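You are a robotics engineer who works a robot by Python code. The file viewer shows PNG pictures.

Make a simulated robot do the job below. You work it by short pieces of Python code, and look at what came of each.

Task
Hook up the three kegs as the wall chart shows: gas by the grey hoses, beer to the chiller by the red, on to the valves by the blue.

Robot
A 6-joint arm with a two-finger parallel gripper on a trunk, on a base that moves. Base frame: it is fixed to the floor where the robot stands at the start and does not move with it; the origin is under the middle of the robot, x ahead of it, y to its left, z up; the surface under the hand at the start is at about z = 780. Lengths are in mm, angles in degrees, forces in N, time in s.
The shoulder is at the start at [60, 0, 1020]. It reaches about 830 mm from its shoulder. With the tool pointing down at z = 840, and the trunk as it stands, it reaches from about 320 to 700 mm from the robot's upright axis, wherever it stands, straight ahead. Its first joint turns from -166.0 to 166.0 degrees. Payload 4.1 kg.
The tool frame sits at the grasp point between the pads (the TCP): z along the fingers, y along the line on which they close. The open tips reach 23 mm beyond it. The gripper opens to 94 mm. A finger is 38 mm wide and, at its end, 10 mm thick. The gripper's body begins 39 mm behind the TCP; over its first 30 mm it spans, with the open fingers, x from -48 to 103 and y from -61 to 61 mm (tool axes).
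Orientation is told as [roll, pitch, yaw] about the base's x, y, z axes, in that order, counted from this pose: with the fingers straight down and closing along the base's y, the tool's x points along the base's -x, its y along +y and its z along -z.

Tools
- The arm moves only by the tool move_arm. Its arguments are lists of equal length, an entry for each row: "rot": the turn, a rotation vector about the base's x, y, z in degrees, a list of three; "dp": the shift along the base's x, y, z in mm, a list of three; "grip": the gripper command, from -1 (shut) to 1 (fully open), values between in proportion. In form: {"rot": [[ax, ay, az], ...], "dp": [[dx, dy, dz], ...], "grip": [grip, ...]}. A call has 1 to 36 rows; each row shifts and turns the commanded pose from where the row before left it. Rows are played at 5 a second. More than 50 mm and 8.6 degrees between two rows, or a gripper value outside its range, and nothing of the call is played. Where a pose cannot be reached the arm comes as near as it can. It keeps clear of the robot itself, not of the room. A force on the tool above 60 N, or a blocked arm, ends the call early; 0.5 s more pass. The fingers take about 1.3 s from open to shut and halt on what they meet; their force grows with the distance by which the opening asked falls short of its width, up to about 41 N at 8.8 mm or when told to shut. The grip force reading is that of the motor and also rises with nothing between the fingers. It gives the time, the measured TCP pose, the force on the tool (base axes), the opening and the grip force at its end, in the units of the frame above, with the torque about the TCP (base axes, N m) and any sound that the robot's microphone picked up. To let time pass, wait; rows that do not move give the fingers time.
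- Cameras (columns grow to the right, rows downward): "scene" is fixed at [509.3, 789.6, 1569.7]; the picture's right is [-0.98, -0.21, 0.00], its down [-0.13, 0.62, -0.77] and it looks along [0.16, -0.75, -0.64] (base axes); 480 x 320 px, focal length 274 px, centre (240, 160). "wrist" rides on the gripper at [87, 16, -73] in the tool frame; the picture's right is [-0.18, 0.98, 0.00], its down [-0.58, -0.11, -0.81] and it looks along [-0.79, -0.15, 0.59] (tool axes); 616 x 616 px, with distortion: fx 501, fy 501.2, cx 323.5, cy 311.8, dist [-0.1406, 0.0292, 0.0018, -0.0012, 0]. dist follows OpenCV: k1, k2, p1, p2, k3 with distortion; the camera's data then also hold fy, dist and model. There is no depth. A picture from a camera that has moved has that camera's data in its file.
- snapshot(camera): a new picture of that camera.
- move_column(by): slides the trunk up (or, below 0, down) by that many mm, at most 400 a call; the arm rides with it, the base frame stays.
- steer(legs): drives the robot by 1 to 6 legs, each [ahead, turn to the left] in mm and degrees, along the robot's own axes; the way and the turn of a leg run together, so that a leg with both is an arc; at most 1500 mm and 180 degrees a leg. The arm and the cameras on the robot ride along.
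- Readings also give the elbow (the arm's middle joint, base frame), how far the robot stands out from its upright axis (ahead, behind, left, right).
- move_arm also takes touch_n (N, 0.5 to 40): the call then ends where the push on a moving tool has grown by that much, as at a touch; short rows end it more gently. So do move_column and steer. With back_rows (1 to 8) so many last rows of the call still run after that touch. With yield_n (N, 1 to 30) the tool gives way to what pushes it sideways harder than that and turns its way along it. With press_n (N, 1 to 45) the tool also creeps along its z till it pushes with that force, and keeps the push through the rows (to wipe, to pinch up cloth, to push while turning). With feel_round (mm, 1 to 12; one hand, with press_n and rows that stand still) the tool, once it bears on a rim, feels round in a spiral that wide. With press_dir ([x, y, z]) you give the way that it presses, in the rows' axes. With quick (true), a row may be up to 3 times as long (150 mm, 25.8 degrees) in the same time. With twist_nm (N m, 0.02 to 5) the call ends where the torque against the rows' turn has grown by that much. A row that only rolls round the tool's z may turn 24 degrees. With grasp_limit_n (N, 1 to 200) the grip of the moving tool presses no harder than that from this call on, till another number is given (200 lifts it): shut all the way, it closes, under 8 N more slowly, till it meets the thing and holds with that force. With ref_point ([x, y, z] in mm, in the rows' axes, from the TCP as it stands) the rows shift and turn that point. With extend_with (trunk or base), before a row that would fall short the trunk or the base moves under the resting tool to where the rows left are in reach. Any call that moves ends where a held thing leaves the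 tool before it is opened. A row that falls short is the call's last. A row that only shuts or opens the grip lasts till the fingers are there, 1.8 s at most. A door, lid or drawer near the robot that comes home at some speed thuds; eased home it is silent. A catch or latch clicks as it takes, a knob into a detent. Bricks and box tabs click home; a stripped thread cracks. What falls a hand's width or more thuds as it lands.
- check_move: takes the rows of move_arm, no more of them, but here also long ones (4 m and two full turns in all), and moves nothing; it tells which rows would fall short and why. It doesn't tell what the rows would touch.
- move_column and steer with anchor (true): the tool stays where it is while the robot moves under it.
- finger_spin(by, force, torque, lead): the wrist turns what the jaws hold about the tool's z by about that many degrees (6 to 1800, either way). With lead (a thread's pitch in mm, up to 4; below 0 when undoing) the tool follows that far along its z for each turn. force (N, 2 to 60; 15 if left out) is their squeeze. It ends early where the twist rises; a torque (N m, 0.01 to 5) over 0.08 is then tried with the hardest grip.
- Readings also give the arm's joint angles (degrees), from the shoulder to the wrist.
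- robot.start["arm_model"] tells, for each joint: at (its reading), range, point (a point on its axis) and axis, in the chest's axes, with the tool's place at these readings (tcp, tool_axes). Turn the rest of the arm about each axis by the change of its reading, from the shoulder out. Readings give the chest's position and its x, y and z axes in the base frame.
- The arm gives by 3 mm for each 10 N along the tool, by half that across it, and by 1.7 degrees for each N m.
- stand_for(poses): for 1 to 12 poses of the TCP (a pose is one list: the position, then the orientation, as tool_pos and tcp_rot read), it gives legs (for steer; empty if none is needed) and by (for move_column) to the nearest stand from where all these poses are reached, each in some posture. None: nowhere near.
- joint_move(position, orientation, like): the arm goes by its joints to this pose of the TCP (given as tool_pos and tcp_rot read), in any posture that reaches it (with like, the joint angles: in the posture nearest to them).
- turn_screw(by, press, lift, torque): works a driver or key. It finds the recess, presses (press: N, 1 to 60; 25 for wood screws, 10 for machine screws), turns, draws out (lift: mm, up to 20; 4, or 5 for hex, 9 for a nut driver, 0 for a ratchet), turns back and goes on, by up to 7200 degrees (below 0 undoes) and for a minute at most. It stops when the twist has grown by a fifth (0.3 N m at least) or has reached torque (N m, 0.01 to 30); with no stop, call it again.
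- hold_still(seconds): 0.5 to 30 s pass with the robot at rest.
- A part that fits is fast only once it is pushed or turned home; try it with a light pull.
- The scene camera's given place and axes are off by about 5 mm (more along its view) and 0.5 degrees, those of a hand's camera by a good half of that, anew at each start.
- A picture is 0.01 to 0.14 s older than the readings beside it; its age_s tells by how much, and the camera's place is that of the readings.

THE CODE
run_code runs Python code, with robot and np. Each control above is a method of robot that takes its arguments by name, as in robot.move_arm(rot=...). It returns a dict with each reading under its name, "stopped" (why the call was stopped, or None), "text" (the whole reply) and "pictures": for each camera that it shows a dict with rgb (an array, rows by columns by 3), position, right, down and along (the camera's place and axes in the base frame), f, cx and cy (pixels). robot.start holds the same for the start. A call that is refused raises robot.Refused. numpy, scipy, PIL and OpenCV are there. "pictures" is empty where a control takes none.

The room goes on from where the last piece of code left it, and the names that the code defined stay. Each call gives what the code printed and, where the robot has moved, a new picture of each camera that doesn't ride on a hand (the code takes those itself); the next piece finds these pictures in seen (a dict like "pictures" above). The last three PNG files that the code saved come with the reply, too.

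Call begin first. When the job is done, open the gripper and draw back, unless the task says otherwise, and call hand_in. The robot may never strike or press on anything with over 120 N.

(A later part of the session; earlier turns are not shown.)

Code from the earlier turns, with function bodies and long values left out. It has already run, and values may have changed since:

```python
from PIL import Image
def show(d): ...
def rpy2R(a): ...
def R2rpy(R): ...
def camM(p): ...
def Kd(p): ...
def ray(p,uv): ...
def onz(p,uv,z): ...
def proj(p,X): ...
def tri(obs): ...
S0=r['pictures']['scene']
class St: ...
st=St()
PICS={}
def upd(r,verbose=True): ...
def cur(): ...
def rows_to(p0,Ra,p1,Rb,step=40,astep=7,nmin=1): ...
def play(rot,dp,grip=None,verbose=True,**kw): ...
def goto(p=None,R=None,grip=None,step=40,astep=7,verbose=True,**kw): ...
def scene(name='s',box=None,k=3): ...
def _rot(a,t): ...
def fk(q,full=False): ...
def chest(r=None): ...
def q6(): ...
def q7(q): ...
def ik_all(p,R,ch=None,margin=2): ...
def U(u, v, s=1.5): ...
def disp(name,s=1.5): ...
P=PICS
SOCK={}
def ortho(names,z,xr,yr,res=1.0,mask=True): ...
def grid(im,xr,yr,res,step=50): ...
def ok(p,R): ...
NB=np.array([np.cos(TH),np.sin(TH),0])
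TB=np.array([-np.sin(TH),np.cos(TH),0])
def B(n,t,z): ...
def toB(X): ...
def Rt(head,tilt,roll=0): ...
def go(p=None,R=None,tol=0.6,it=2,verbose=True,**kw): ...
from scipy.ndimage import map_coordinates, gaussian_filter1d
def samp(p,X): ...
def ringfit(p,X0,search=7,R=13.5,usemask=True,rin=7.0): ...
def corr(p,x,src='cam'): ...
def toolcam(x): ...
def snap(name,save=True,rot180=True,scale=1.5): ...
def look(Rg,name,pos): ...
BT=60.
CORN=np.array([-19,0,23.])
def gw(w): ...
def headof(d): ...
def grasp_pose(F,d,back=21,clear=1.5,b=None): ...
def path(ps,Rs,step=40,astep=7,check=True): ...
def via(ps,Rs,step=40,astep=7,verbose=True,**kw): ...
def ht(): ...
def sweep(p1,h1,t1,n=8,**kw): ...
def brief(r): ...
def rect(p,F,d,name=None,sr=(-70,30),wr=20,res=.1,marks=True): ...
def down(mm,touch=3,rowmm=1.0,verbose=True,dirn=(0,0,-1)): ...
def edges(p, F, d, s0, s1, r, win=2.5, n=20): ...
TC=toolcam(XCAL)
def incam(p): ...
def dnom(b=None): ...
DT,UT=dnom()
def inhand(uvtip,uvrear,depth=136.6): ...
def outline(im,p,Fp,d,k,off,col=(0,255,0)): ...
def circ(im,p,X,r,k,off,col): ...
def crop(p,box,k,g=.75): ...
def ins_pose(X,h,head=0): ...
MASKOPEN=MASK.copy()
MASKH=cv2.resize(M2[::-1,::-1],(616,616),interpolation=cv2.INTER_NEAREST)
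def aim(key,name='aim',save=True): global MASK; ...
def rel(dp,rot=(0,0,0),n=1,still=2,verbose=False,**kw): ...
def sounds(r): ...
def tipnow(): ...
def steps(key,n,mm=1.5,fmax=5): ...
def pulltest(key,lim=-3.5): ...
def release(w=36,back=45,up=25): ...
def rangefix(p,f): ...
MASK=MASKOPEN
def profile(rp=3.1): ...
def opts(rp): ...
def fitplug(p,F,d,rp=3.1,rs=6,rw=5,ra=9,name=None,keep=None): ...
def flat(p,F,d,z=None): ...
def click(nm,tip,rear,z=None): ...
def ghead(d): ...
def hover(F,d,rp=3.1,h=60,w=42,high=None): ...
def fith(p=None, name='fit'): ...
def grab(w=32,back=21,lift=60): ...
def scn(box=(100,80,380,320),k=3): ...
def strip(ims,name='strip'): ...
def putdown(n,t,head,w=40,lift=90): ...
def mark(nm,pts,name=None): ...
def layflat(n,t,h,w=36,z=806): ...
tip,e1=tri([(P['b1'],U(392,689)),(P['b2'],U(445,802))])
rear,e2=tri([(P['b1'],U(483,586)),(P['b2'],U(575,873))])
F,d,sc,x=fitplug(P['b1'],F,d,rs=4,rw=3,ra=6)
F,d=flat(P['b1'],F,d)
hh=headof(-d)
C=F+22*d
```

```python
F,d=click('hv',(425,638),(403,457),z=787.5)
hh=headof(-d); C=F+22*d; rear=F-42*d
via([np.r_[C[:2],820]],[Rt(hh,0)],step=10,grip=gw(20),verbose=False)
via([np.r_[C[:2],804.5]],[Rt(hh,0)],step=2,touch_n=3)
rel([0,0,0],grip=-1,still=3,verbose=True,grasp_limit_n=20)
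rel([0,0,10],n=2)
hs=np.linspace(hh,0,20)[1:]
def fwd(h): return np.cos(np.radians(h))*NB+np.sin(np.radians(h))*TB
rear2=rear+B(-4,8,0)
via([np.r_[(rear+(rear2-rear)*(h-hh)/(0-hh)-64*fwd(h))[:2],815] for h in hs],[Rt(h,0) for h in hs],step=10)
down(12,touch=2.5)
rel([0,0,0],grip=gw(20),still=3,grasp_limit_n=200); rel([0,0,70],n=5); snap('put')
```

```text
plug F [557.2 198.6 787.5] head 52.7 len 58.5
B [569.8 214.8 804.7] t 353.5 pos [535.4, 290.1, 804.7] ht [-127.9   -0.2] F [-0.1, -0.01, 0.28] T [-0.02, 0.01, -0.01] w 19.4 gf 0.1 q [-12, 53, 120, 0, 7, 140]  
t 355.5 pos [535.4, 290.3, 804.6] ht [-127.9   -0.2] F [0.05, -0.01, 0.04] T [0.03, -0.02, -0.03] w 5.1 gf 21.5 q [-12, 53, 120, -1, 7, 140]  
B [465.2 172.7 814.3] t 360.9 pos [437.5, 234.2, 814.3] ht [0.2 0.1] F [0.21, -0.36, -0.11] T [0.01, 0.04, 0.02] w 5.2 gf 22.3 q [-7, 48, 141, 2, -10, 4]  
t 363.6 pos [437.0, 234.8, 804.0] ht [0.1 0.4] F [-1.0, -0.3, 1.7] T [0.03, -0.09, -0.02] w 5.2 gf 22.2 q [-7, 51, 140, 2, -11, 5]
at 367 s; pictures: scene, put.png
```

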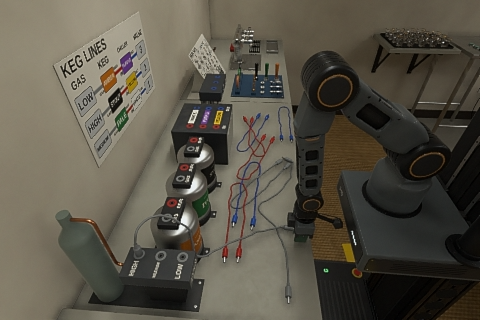

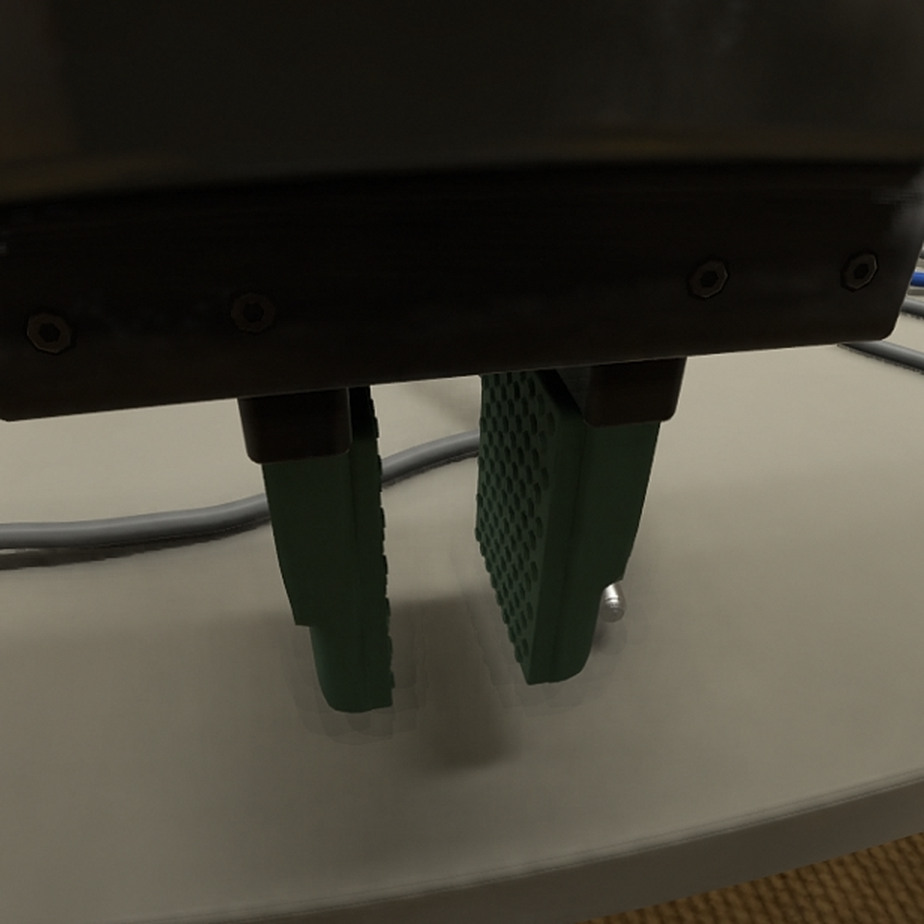

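```python
sweep(B(500,160,900),0,-20,step=20)
sweep(B(520,140,900),0,-60,step=20,grip=gw(60)); snap('b1'); scene('s',(300,130,480,320),5)
```

```text
B [500.7 159.3 898.8] t 368.7 pos [474.4, 225.8, 898.8] ht [  0.1 -19.9] F [-0.25, 0.14, 0.46] T [0.01, 0.0, 0.03] w 20.2 gf 0.0 q [-3, 36, 129, 1, 35, 1]  
B [521.8 139.8 899.7] t 370.8 pos [498.0, 209.3, 899.7] ht [ -0.2 -60. ] F [0.27, 0.26, 0.1] T [-0.03, 0.03, -0.02] w 59.9 gf 0.0 q [0, 58, 99, -1, 83, 0]
at 371 s; pictures: scene, b1.png, s.png
```

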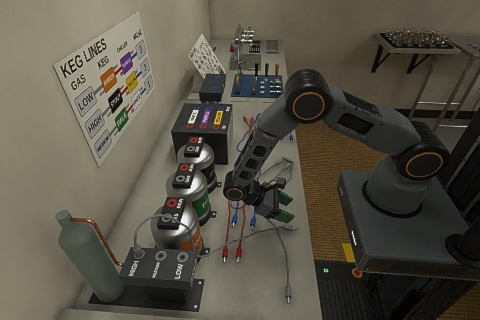

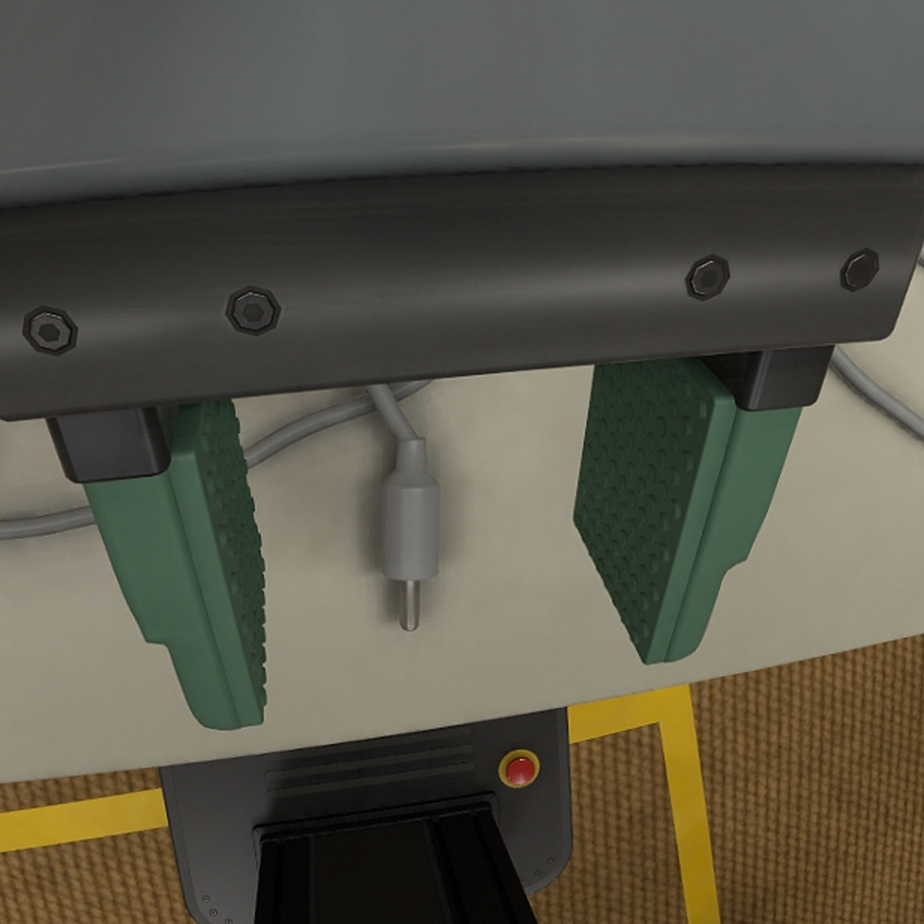

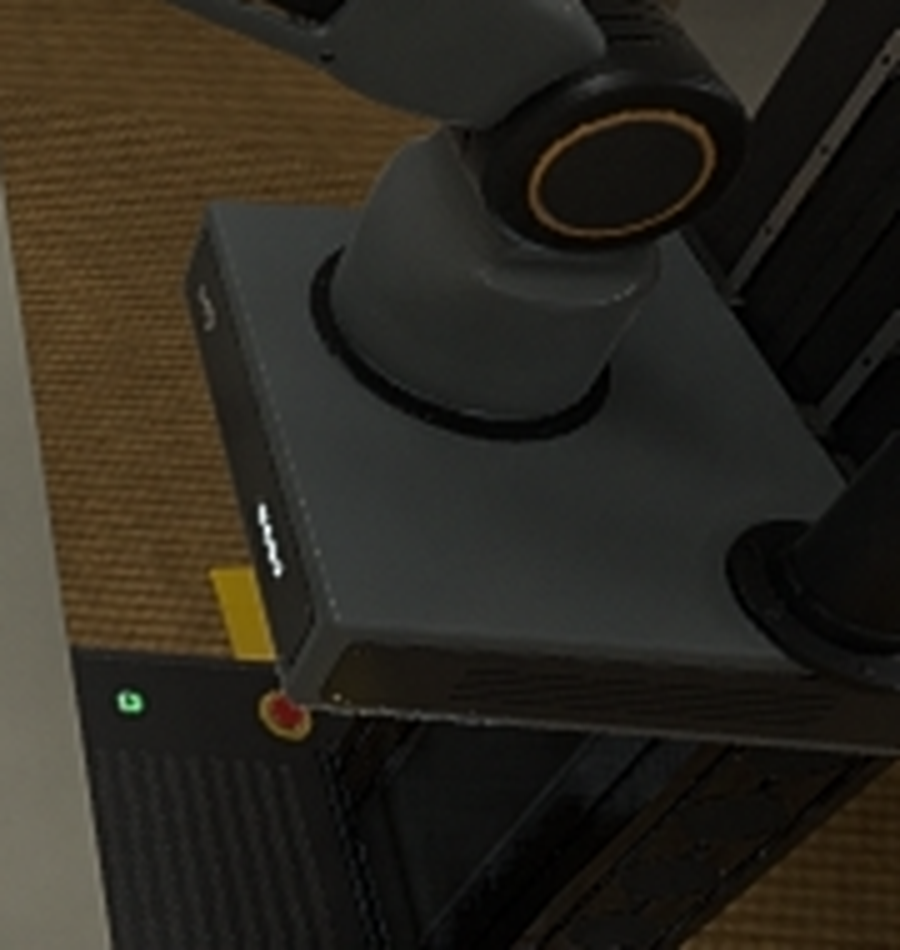

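```python
print(toB(onz(S0,(341.5,170.5),988)),toB(onz(S0,(366.5,254.5),988)),toB(chest()[0]))
F,d=click('b1',(410,630),(412,440))
hover(F,d)
grab()
```

```text
[337.1  43.2 988. ] [341.  339.6 988. ] [ 166.7  146.7 1150. ]
plug F [480.9 135.5 788. ] head 174.0 len 59.3
B [511.5 132.6 869.7] t 373.8 pos [488.8, 200.8, 869.7] ht [ -5.9 -60. ] F [-0.05, 0.27, -0.35] T [0.01, 0.01, -0.01] w 42.1 gf 0.1 q [3, 62, 98, 2, 79, 1]  
fit [ 0.2  0.8 -0. ] 0.188 [480.6 134.7 788. ] 174.0
fit [-0.  -0.5 -0.4] 0.277
t 378.8 pos [487.1, 199.9, 808.0] ht [ -6.4 -60. ] F [0.1, -0.3, 0.9] T [-0.02, 0.02, -0.01] w 31.9 gf 0.1 q [4, 72, 92, 2, 76, 0] STOP: stopped in row 11: the force on the tool changed by as much as was asked; the commanded pose now lies on the row's line, as far along as the tool got
   >> stopped in row 11: the force on the tool changed by as much as was asked; the commanded pose now lies on the row's line, as far along as the tool got
corner z 780.0 F [0.1, -0.3, 0.9]
width 16.2 [-0.05, -0.15, 0.15]
t 382.5 pos [488.9, 200.3, 868.3] ht [ -6.3 -60. ] F [-0.13, 0.13, 0.32] T [0.0, 0.0, -0.01] w 16.2 gf 41.6 q [4, 62, 99, 2, 79, 0]  
in hand [-1.8 -1.3  0.5] 0.406 tip [ 8.5  1.2 50.1] along 37.2 side angle -0.5
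at 383 s; pictures: scene, hv.png, fit.png
```

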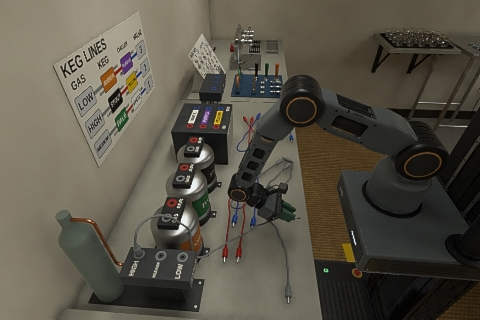

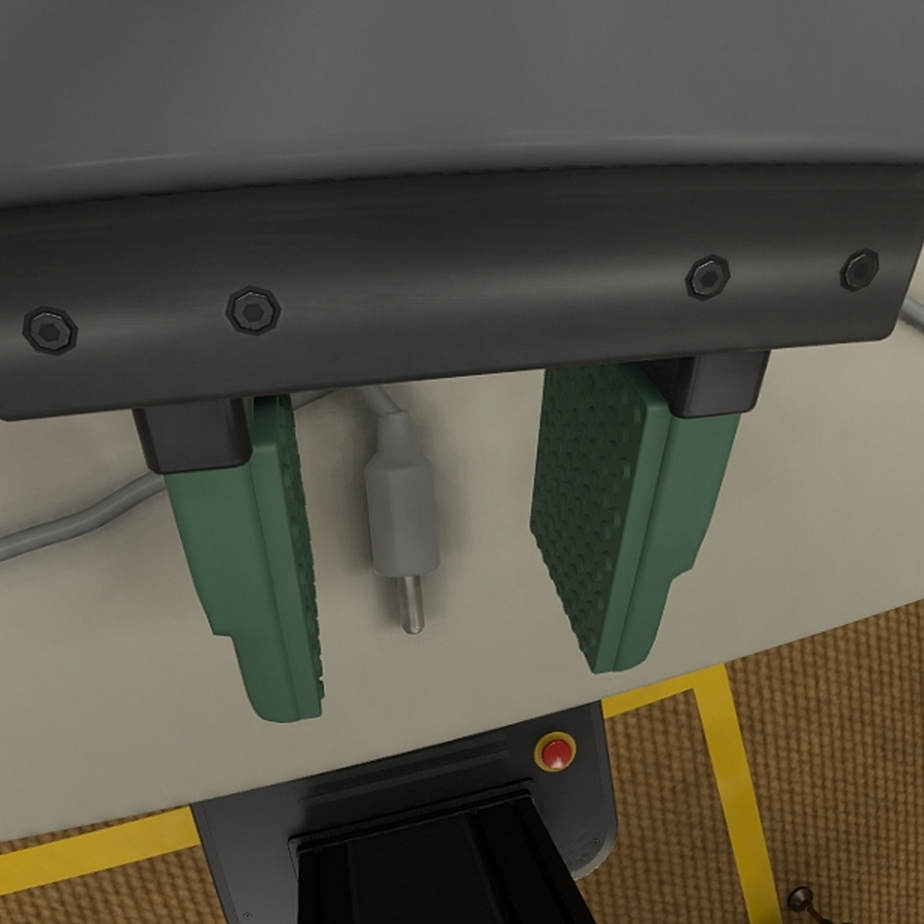

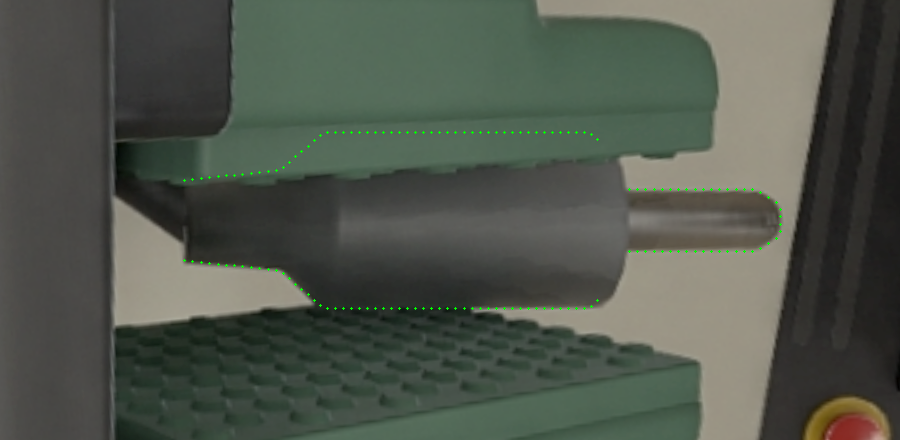

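```python
ims=[]
sweep(B(560,100,1050),0,-30,step=20,astep=4)
sweep(B(680,-60,1250),0,25,step=20,astep=4); ims.append(scn((100,60,300,300),3))
sweep(B(880,-120,1200),0,42,step=15,astep=4,touch_n=3); ims.append(scn((100,60,300,300),3))
strip(ims); snap('ih')
```

```text
B [ 559.4  100.3 1051.7] t 386.2 pos [540.6, 175.3, 1051.7] ht [  0.3 -30. ] F [0.06, -0.01, -0.11] T [-0.03, 0.05, -0.01] w 16.2 gf 41.0 q [6, 24, 111, -3, 74, -5]  
B [ 680.4  -60.1 1250.7] t 389.9 pos [682.3, 32.8, 1250.7] ht [ 0. 25.] F [0.29, -0.05, -0.06] T [0.01, -0.04, -0.01] w 16.2 gf 41.1 q [28, 11, 92, 14, 56, -34]  
B [ 879.1 -119.6 1198.8] t 399.9 pos [887.2, 0.8, 1198.8] ht [-0.1 42. ] F [0.39, 0.27, -0.11] T [0.02, 0.02, 0.0] w 16.5 gf 41.1 q [26, 48, 48, 24, 48, -37]
at 400 s; pictures: scene, strip.png, ih.png
```

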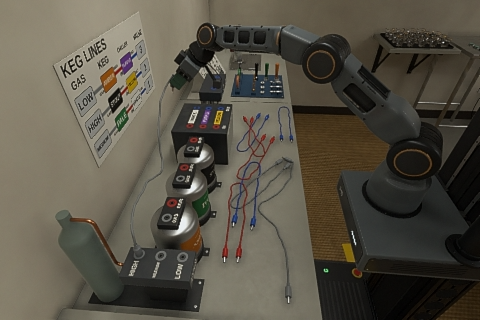

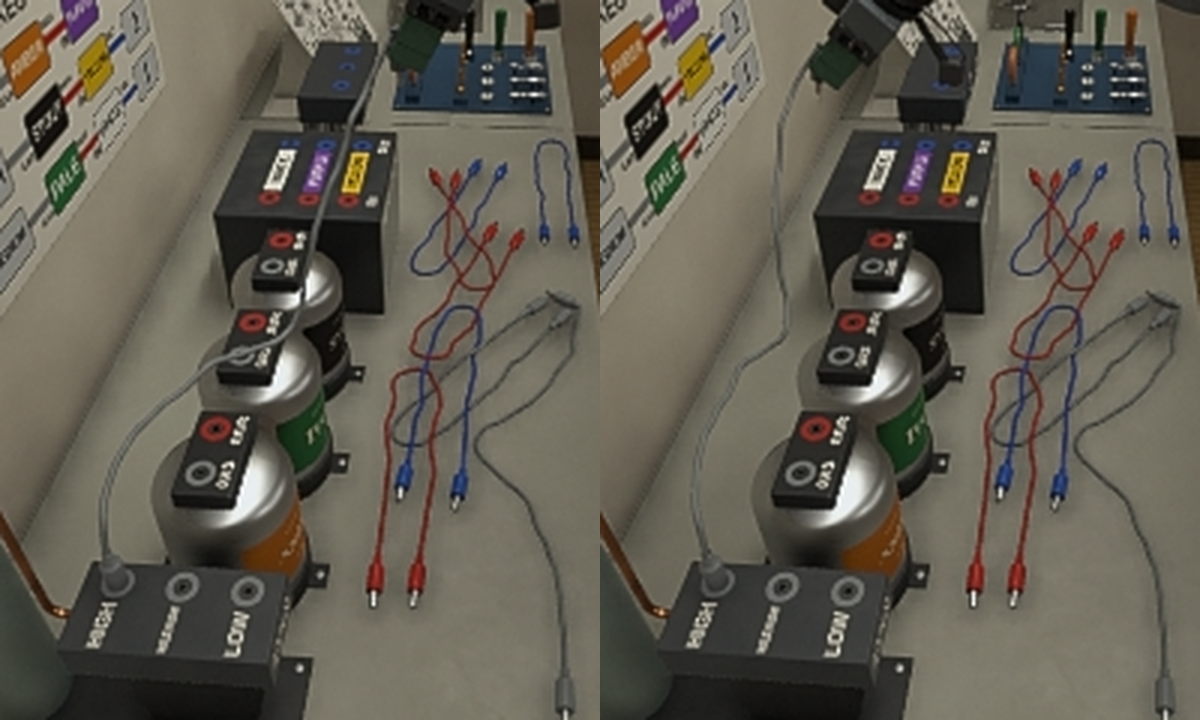

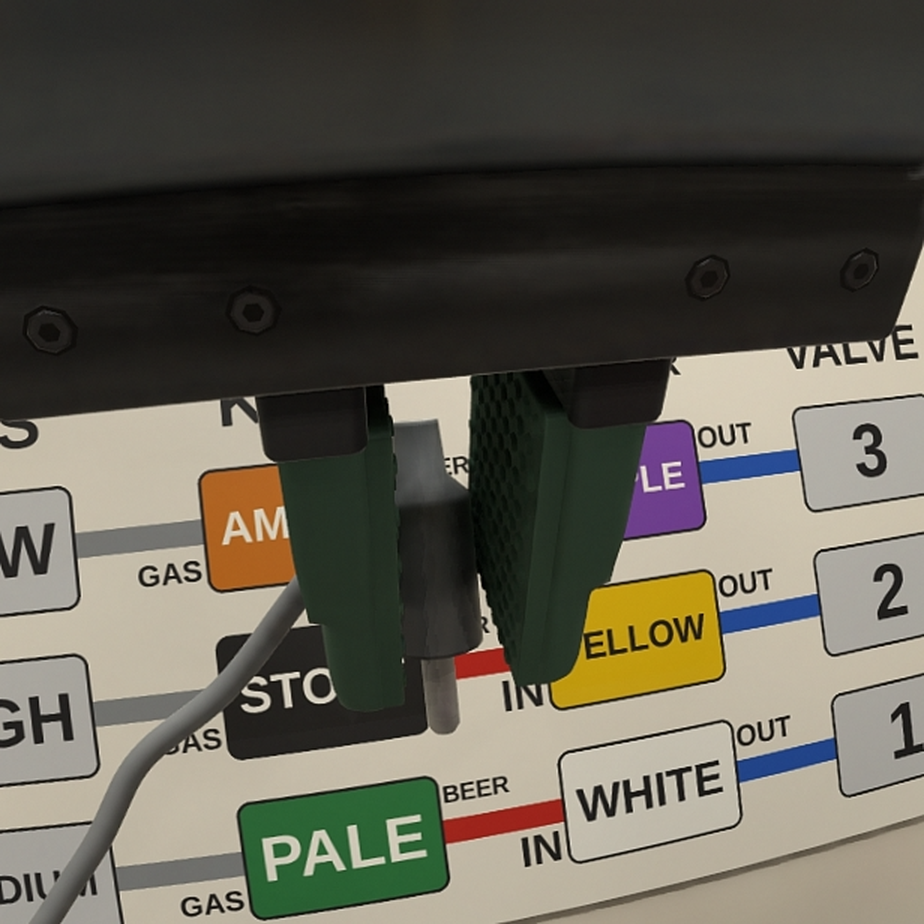

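```python
RINGR={}
def aim(key,name='aim',save=True,quiet=False):
    global MASK
    p=snap(name,save=False); MASK=MASKH; f=ringfit(p,SOCK[key]); MASK=MASKOPEN
    Rw=camM(p).T@camM(TC); tw=p['position']+Rw@(st.tip-TC['position']); dw=Rw@st.d
    RR=RINGR.get(key,13.27)
    good=f is not None and f['n']>=45 and abs(f['R']/RR-1)<.06
    X=p['position']+(f['X']-p['position'])*RR/f['R'] if good else SOCK[key].copy()
    if not quiet: print('ring',(toB(X),'R %.2f sc %.2f n %d'%(f['R'],f['score'],f['n'])) if good else 'NONE','tip-socket',toB(tw-X),'dir',np.round(np.degrees(toB(dw)[:2]),1))
    if save:
        box=(220,0,440,340);k=3.2; im=crop(p,box,k); off=np.array(box[:2])
        if save!='plain':
            outline(im,p,tw-18*dw,dw,k,off); circ(im,p,np.r_[tw[:2],X[2]],st.rp,k,off,(0,255,0))
            if good: circ(im,p,X,RR,k,off,(255,255,0))
        Image.fromarray(im[::-1,::-1]).save(name+'.png')
    st.aim=(tw,X,f if good else None,p); return tw-X
def lineup(key,head=0):
    r=via(*zip(ins_pose(SOCK[key],45,head),ins_pose(SOCK[key],22,head)),step=12,verbose=False)
    fith(name=None)
    e=aim(key,save=False)
    if st.aim[2] is None: aim(key); raise RuntimeError('ring not seen')
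    rel([-e[0],-e[1],11-e[2]],n=3)
    e=aim(key,save=False)
    if st.aim[2] is None: aim(key); raise RuntimeError('ring not seen')
    k=.8 if np.linalg.norm(e[:2])>.5 else 0
    rel([-k*e[0],-k*e[1],5.5-e[2]],n=2)
    e=aim(key); st.e=e if st.aim[2] is not None else np.r_[0,0,5.5]
    st.z0=tipnow()[2]-st.e[2]
sweep(B(885,-80,1110),0,35,step=15,astep=4)
lineup('S_gas'); scn((100,60,300,300),4).save('s.png')
```

```text
B [ 886.3  -79.  1110.7] t 402.1 pos [888.8, 42.0, 1110.7] ht [-0.2 35. ] F [0.11, 0.43, -0.19] T [0.02, -0.02, 0.02] w 16.5 gf 41.6 q [21, 52, 54, 18, 42, -32]  
in hand [ 0.  -0.1 -0. ] 0.446 tip [ 8.5  1.3 50.1] along 37.2 side angle -0.4
ring (array([849.3, -37.9, 979.5]), 'R 13.41 sc 0.72 n 72') tip-socket [-2.1 -0.8 20.7] dir [-0.2  0.1]
ring (array([848.8, -38. , 978.8]), 'R 13.31 sc 0.64 n 72') tip-socket [ 1.8 -0.3 10.2] dir [-0.2  0.1]
ring (array([848.8, -38.4, 978.6]), 'R 13.29 sc 0.61 n 60') tip-socket [ 0.3 -1.6  6.1] dir [-0.2  0.1]
at 406 s; pictures: scene, aim.png, s.png
```

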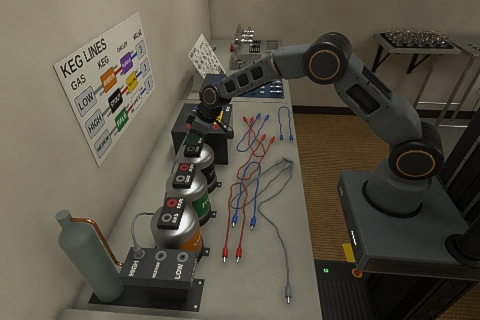

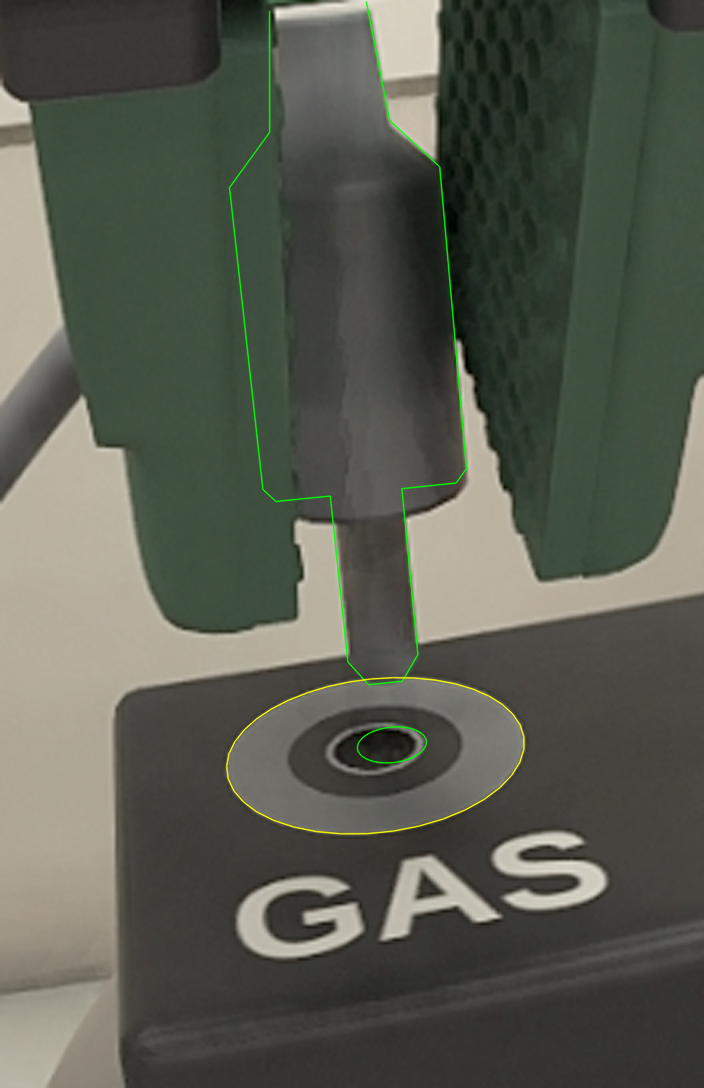

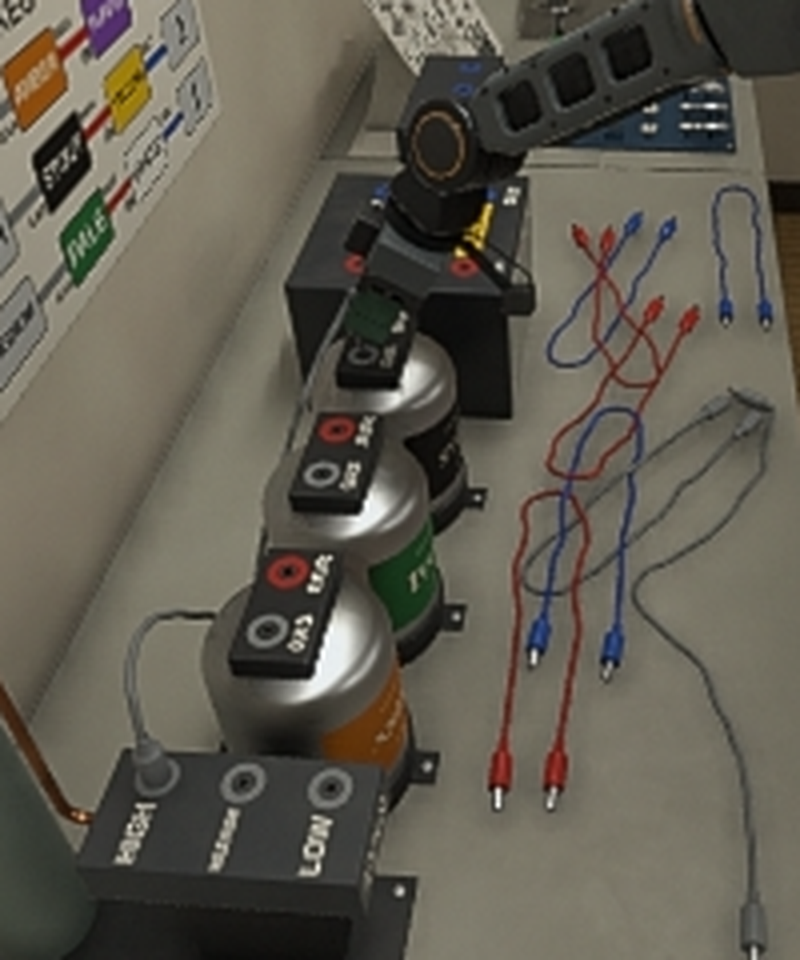

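```python
DONE={'HIGH':True}
def push(key,fmax=27):
    e=st.e; snapped=False; log=[]
    r=rel([-.7*e[0],-.7*e[1],-2.5],still=3)
    e=aim(key,save=False)
    if st.aim[2] is not None and np.linalg.norm(e[:2])>1.2: r=rel([-.6*e[0],-.6*e[1],0],still=2)
    for i in range(26):
        f=np.array(r['mean force']); dep=st.z0-tipnow()[2]
        lat=np.where(np.abs(f[:2])>1.2,f[:2]*.15,0) if dep>2 else np.zeros(2)
        r=rel(np.r_[lat,-2.0],still=3); f=np.array(r['mean force']); dep=st.z0-tipnow()[2]; s=sounds(r)
        log.append('%.1f:%s%s'%(dep,np.round(toB(f)).astype(int).tolist(),s or ''))
        if any('snap' in x for x in s): snapped=True; break
        if r['stopped'] or f[2]>fmax or np.linalg.norm(f[:2])>10 or (dep<4 and f[2]>5.5) or dep>21: break
    print(' '.join(log)); print('SNAP' if snapped else 'NOT SEATED')
    if snapped: r=rel([0,0,-1.5],still=3); print('home',round(st.z0-tipnow()[2],1),r['mean force'],sounds(r))
    else: Image.fromarray(crop(snap('z',save=False),(255,70,385,210),7,.6)[::-1,::-1]).save('z.png')
    return snapped
def pulltest(key,lim=-3.0):
    z0=tipnow()[2]; r=st.last; log=[]
    for i in range(14):
        fz=r.get('mean force',r['wrist_force'])[2]
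        r=rel([0,0,max(1.5,.4*fz)],still=3); f=np.array(r['mean force']); log.append('%.1f:%.1f%s'%(tipnow()[2]-z0,f[2],sounds(r) or ''))
        if f[2]<lim or tipnow()[2]-z0>4: break
    print('pull',' '.join(log)); return f[2]<lim and tipnow()[2]-z0<2.5
def finish(key,**kw):
    if not push(key): return False
    if not pulltest(key): print('PULL TEST FAILED'); return False
    release(**kw); snap('done'); DONE[key]=True; return True
finish('S_gas')
```

```text
ring (array([847.8, -37.6, 980.1]), 'R 13.54 sc 0.58 n 59') tip-socket [-0.6  0.3  4.3] dir [-0.4  0.2]
-2.0:[0, 0, 0] 0.9:[-1, 0, 0] 2.3:[-2, 0, 2] 4.6:[-3, 0, 3] 5.8:[-3, 0, 3] 6.3:[-3, 0, 3] 8.6:[-2, -2, 3] 10.2:[-3, -1, 3] 12.5:[-1, 0, 4] 12.0:[-1, 0, 7] 13.3:[-2, 1, 9] 13.6:[-2, -1, 11] 12.8:[-2, -1, 12] 17.9:[1, 1, 11]['heard: snap']
SNAP
home 18.0 [0.65, 1.45, 13.37] []
pull -0.1:4.6 -0.1:3.0 -0.1:2.1 -0.1:0.8 -0.0:-2.2 0.9:-5.5
t 430.9 pos [780.8, 68.3, 1038.7] ht [ 0.3 30. ] F [-0.54, 0.12, 0.0] T [0.01, 0.02, 0.0] w 35.7 gf 0.0 q [21, 38, 92, 28, 25, -44]
at 431 s; pictures: scene, done.png
```

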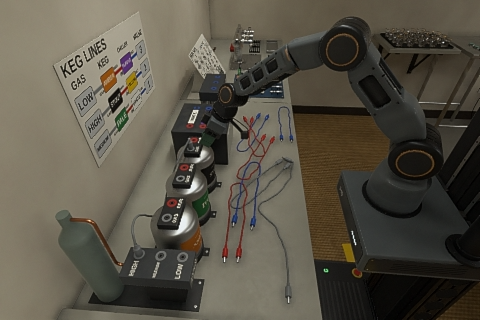

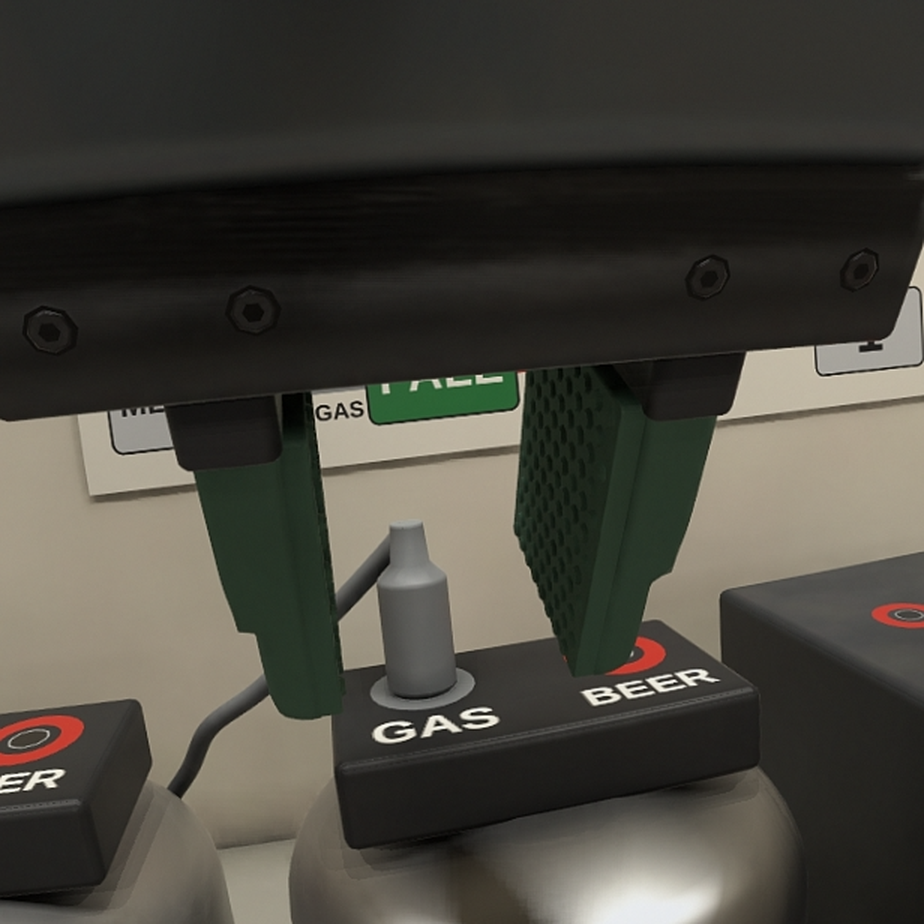

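```python
DEPTH=131.5
def away(): 
    p,R=cur(); b=toB(p); h,t=ht(); sweep(B(min(b[0],690),b[1],max(b[2],1110)),h,10,step=25,verbose=False)
away()
sweep(B(560,300,1050),-60,-30,step=35)
sweep(B(520,340,960),-95,-60,step=35,grip=gw(60)); snap('b1')
```

```text
B [ 560.1  298.5 1049.8] t 437.0 pos [514.4, 371.8, 1049.8] ht [-59.8 -30.2] F [-0.18, 0.29, -0.11] T [0.01, -0.02, -0.05] w 35.7 gf 0.1 q [-12, 19, 120, 34, 57, 48]  
B [520.8 340.7 960.7] t 439.1 pos [469.7, 408.2, 960.7] ht [-95.1 -59.7] F [-0.05, 0.32, -0.19] T [0.0, -0.01, -0.01] w 59.7 gf 0.0 q [-9, 36, 138, 100, 59, 7]
at 439 s; pictures: scene, b1.png
```

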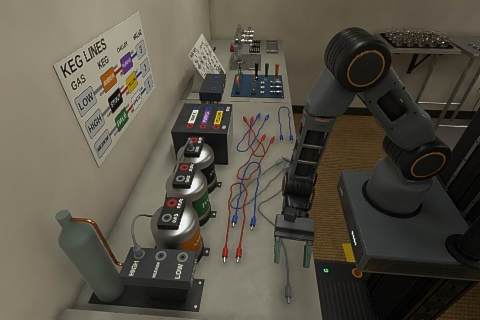

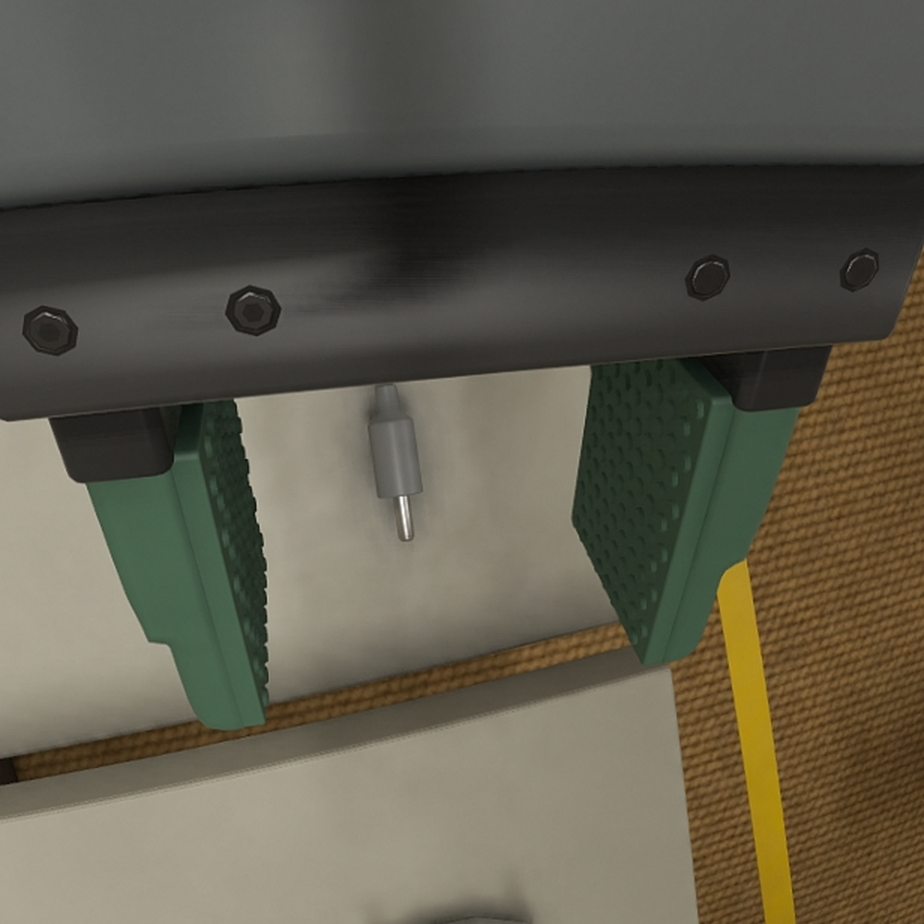

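```python
F,d=click('b1',(407,541),(386,385))
hover(F,d)
Ftop,dtop=st.F.copy(),st.dw.copy()
sweep(B(530,345,880),-10,0,step=30,grip=gw(80)); p=snap('b2',save=False)
rect(p,Ftop,dtop,'r1')
```

```text
plug F [510.5 366.9 788. ] head 87.2 len 60.6
B [507.7 334.5 870.7] t 442.7 pos [457.6, 400.3, 870.7] ht [-92.6 -60.1] F [0.12, 0.04, -0.27] T [0.0, -0.03, 0.02] w 41.2 gf 0.0 q [-8, 55, 131, 103, 61, -7]  
fit [ 0.2 -1.   0.4] 0.193 [511.4 367.  788. ] 87.6
B [532.2 344.7 879.6] t 446.4 pos [480.5, 413.7, 879.6] ht [-10.1  -0.2] F [-0.07, -0.45, 0.03] T [0.0, 0.02, 0.01] w 79.6 gf 0.1 q [-34, 40, 123, 1, 18, 42]
at 446 s; pictures: scene, hv.png, fit.png, r1.png
```

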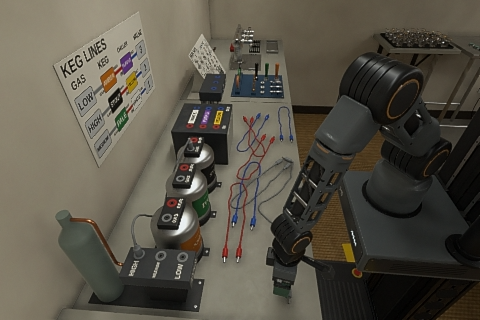

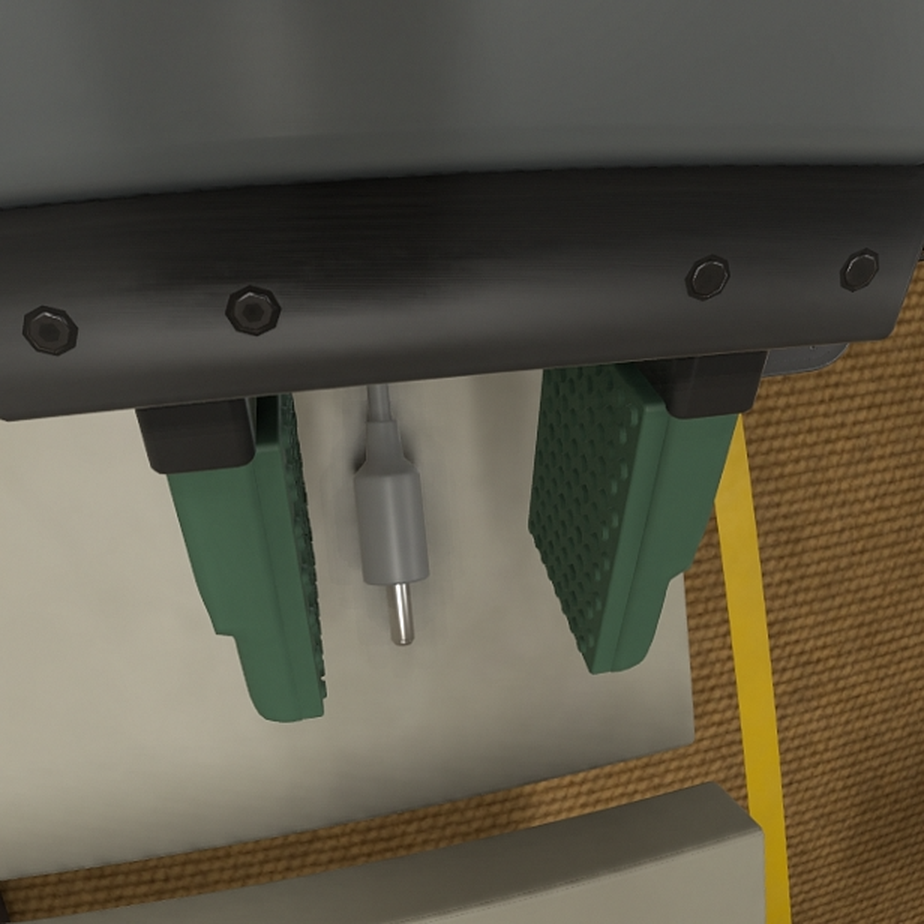

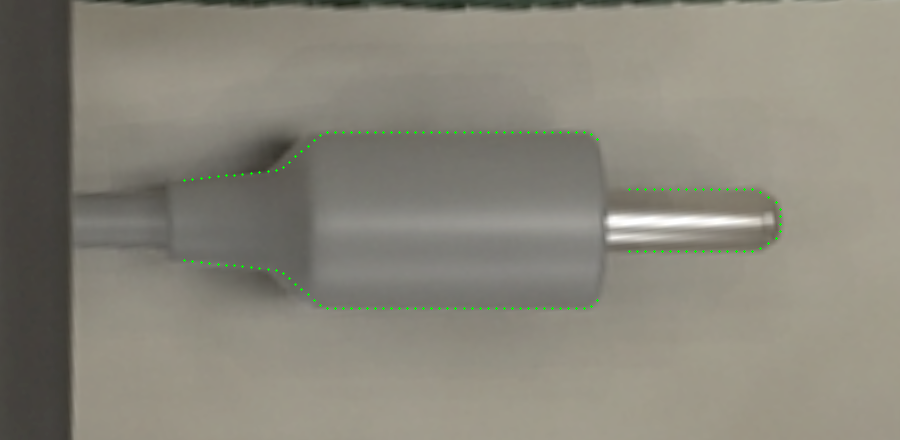

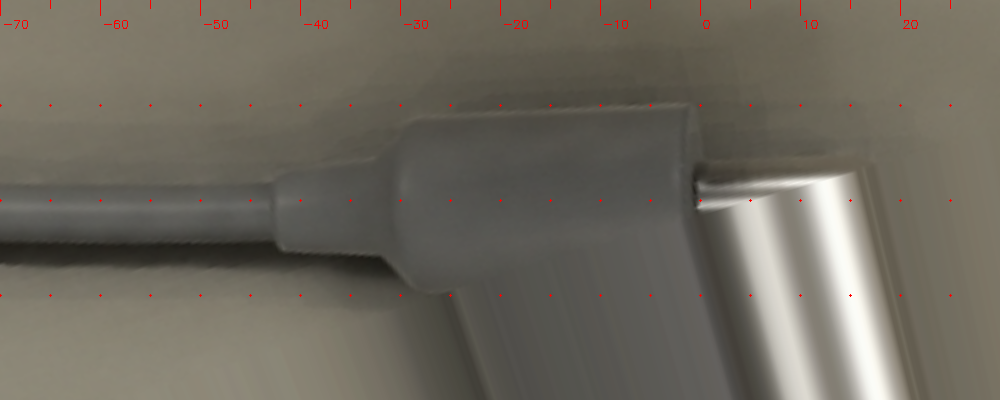

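```python
def plane(p,F,d): n=np.cross(F-p['position'],d); return n/np.linalg.norm(n),np.array(p['position'])
def side(F,d,rp=3.1,h=None,dist=25,z=880):
    if h is None: h=(headof(d)+180)%180-90
    C=F-12*d; tgt=np.r_[(C-dist*fwd(h))[:2],z]
    if toB(tgt)[0]<toB(chest()[0])[0]+320 and abs(h)<60: tilt=-22; tgt=np.r_[(C+0*fwd(h))[:2],z]
    else: tilt=-8
    sweep(tgt,h,tilt,step=30,grip=1,verbose=False); p=snap('sd',save=False)
    F2,d2,sc,x=fitplug(p,F,d,rp,rs=5,rw=5,ra=12,name='fitside'); print('side fit',x,round(sc,3),'elev',round(np.degrees(np.arcsin(-ray(p,proj(p,C))[2]))))
    st.side=plane(p,F2,d2)
def hover(F,d,rp=3.1,h=60,w=42,high=None,**kw):
    pg,Rg=grasp_pose(F,d); p0,_=cur()
    sweep(pg+[0,0,high or max(h+20,min(160,p0[2]-pg[2]))],ghead(d),-BT,grip=gw(w),verbose=False)
    via([pg+[0,0,h]],[Rg],step=25,verbose=False)
    p=snap('hv'); F2,d2,sc,x=fitplug(p,F,d,rp,name='fit',**kw); n1,o1=plane(p,F2,d2); st.tilt=0.
    if getattr(st,'side',None) is not None:
        n2,o2=st.side; a=np.cross(n1,n2); a/=np.linalg.norm(a); a*=np.sign(a@d); st.tilt=np.degrees(np.arcsin(a[2]))
        r_=ray(p,proj(p,F2-20*d2)); X=o1+r_*((o2-o1)@n2)/(r_@n2); print('tilt',round(st.tilt,1),'axis z at grip',round(X[2],1)); st.side=None
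    F2,d2=flat(p,F2,d2); print('fit',x,round(sc,3),toB(F2),round(headof(d2),1))
    st.F,st.dw,st.rp=F2,d2,rp
def inhand(uvtip,uvrear,depth):
    # axis plane through the grip point at the given depth, tipped by st.tilt
    a=np.radians(st.tilt); nrm=UT*np.cos(a)-DT*np.sin(a)
    G=CORN+((TC['position']-CORN)@UT-depth+abs(st.tilt)*.0175*6)*UT
    out=[]
    for uv in (uvtip,uvrear):
        r_=ray(TC,uv); out.append(TC['position']+r_*((G-TC['position'])@nrm)/(r_@nrm))
    return out
side(Ftop,dtop); hover(Ftop,dtop)
```

```text
side fit [-0.4  1.6 -2. ] 0.21 elev 73
tilt 2.5 axis z at grip 783.0
fit [-0.2 -0.  -1.1] 0.188 [511.7 366.7 788. ] 86.5
at 453 s; pictures: scene, fitside.png, hv.png, fit.png
```

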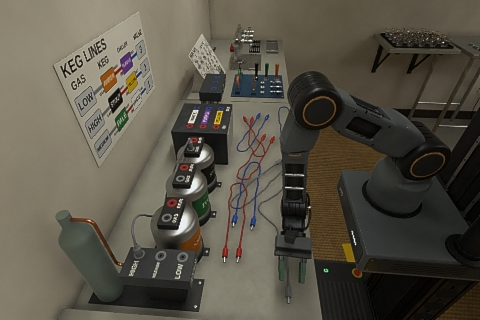

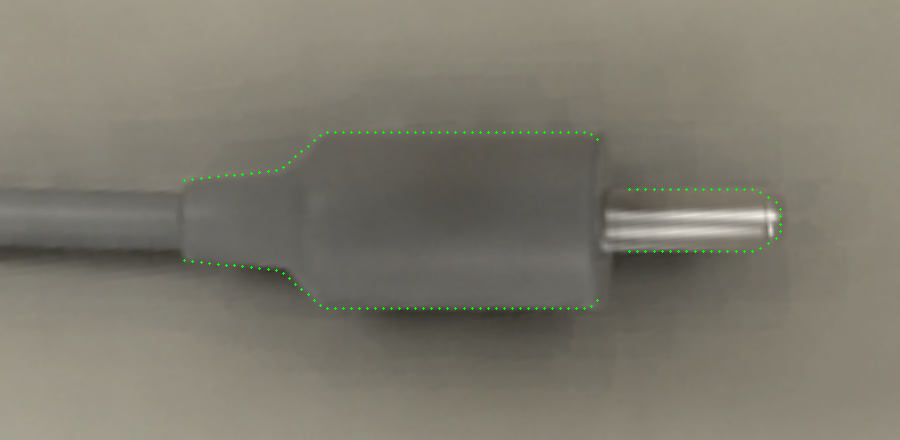

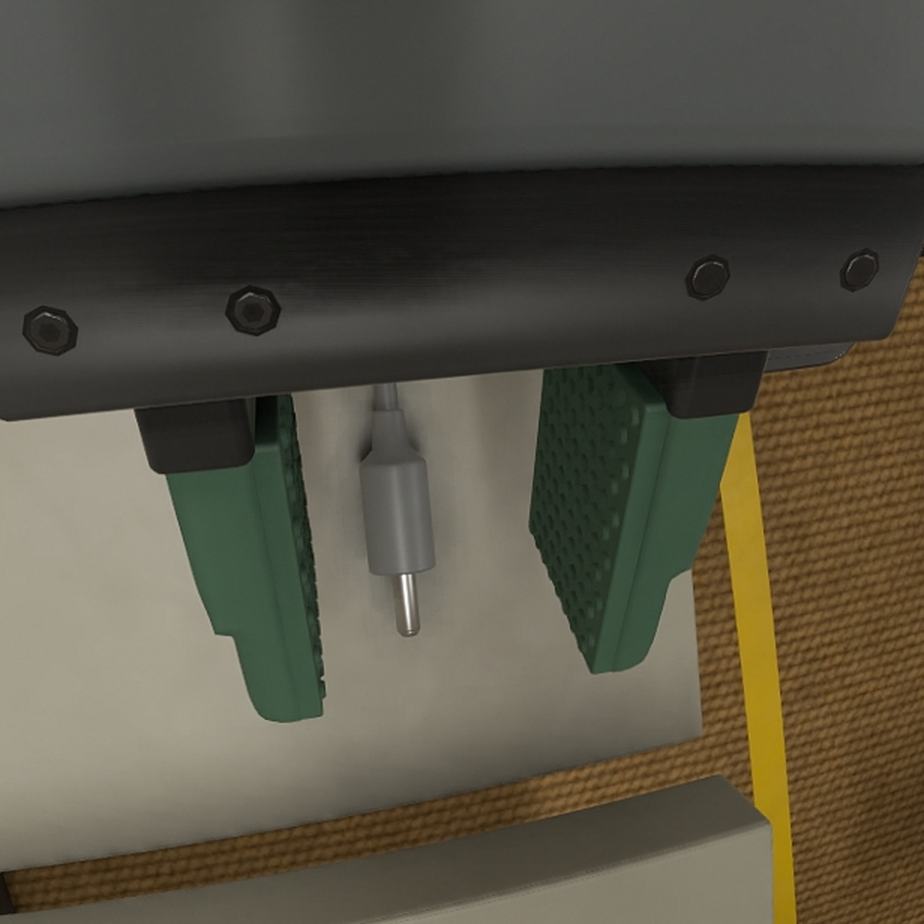

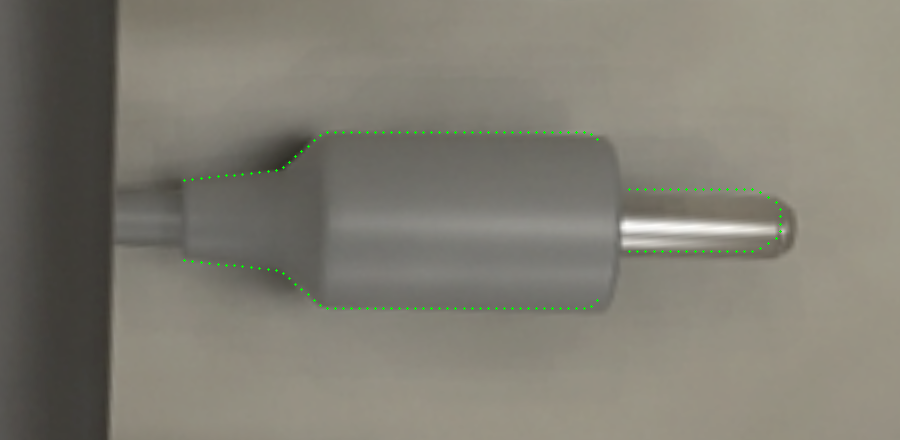

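```python
REF=PICS['ih']; st.tilt=0
st.dw=dtop.copy()
grab()
def prof(p,tip,d,rp):
    q=incam(p); F=tip-18*d; e=np.cross(d,F-q['position']); e/=np.linalg.norm(e); s=np.arange(-50,24,.05)
    out={}
    for nm,ws,lo,hi in [('tip',np.linspace(-.9,.9,7),15.8,21.5),('rim',np.linspace(-2,2,9),-1.5,5.5),('rear',np.linspace(-2,3.2,9),-45,-38.5)]:
        v,_=samp(q,F+s[:,None,None]*d+ws[None,:,None]*e); v=np.log(v+12)
        g=gaussian_filter1d(v,5,axis=0,order=1); m=np.linalg.norm(g,axis=2).mean(1); k=(s>lo)&(s<hi); out[nm]=s[k][m[k].argmax()]
    return out
cur_=PICS['ih']
ims=[]
for p_,tp,dd in [(REF,np.array([8.5,1.3,50.1]),DT),(cur_,st.tip,st.d)]:
    print(prof(p_,tp,dd,3.1)); ims.append(rect(incam(p_),tp-18*dd,dd,sr=(-50,30),wr=13))
Image.fromarray(np.vstack(ims)).save('r1.png')
```

```text
fit [ 1.2 -0.4  0.1] 0.171
t 458.0 pos [461.3, 404.4, 808.7] ht [-92.2 -59.8] F [-0.1, -0.6, 0.6] T [0.01, -0.04, -0.02] w 31.4 gf 0.0 q [-8, 68, 122, 105, 62, -11] STOP: stopped in row 11: the force on the tool changed by as much as was asked; the commanded pose now lies on the row's line, as far along as the tool got
   >> stopped in row 11: the force on the tool changed by as much as was asked; the commanded pose now lies on the row's line, as far along as the tool got
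corner z 780.7 F [-0.1, -0.6, 0.6]
width 15.3 [-0.13, -0.16, -0.05]
t 462.2 pos [462.6, 403.1, 867.8] ht [-92.2 -59.8] F [-0.05, -0.06, 0.22] T [0.03, 0.0, 0.0] w 15.9 gf 41.0 q [-8, 56, 130, 103, 61, -6]  
in hand [-0.4  0.9 -4.6] 0.253 tip [ 8.6  1.5 52. ] along 38.9 side angle 4.6
{'tip': np.float64(17.949999999996137), 'rim': np.float64(2.1999999999970328), 'rear': np.float64(-41.650000000000475)}
{'tip': np.float64(18.049999999996132), 'rim': np.float64(1.349999999997081), 'rear': np.float64(-43.20000000000039)}
at 462 s; pictures: scene, fit.png, r1.png
```

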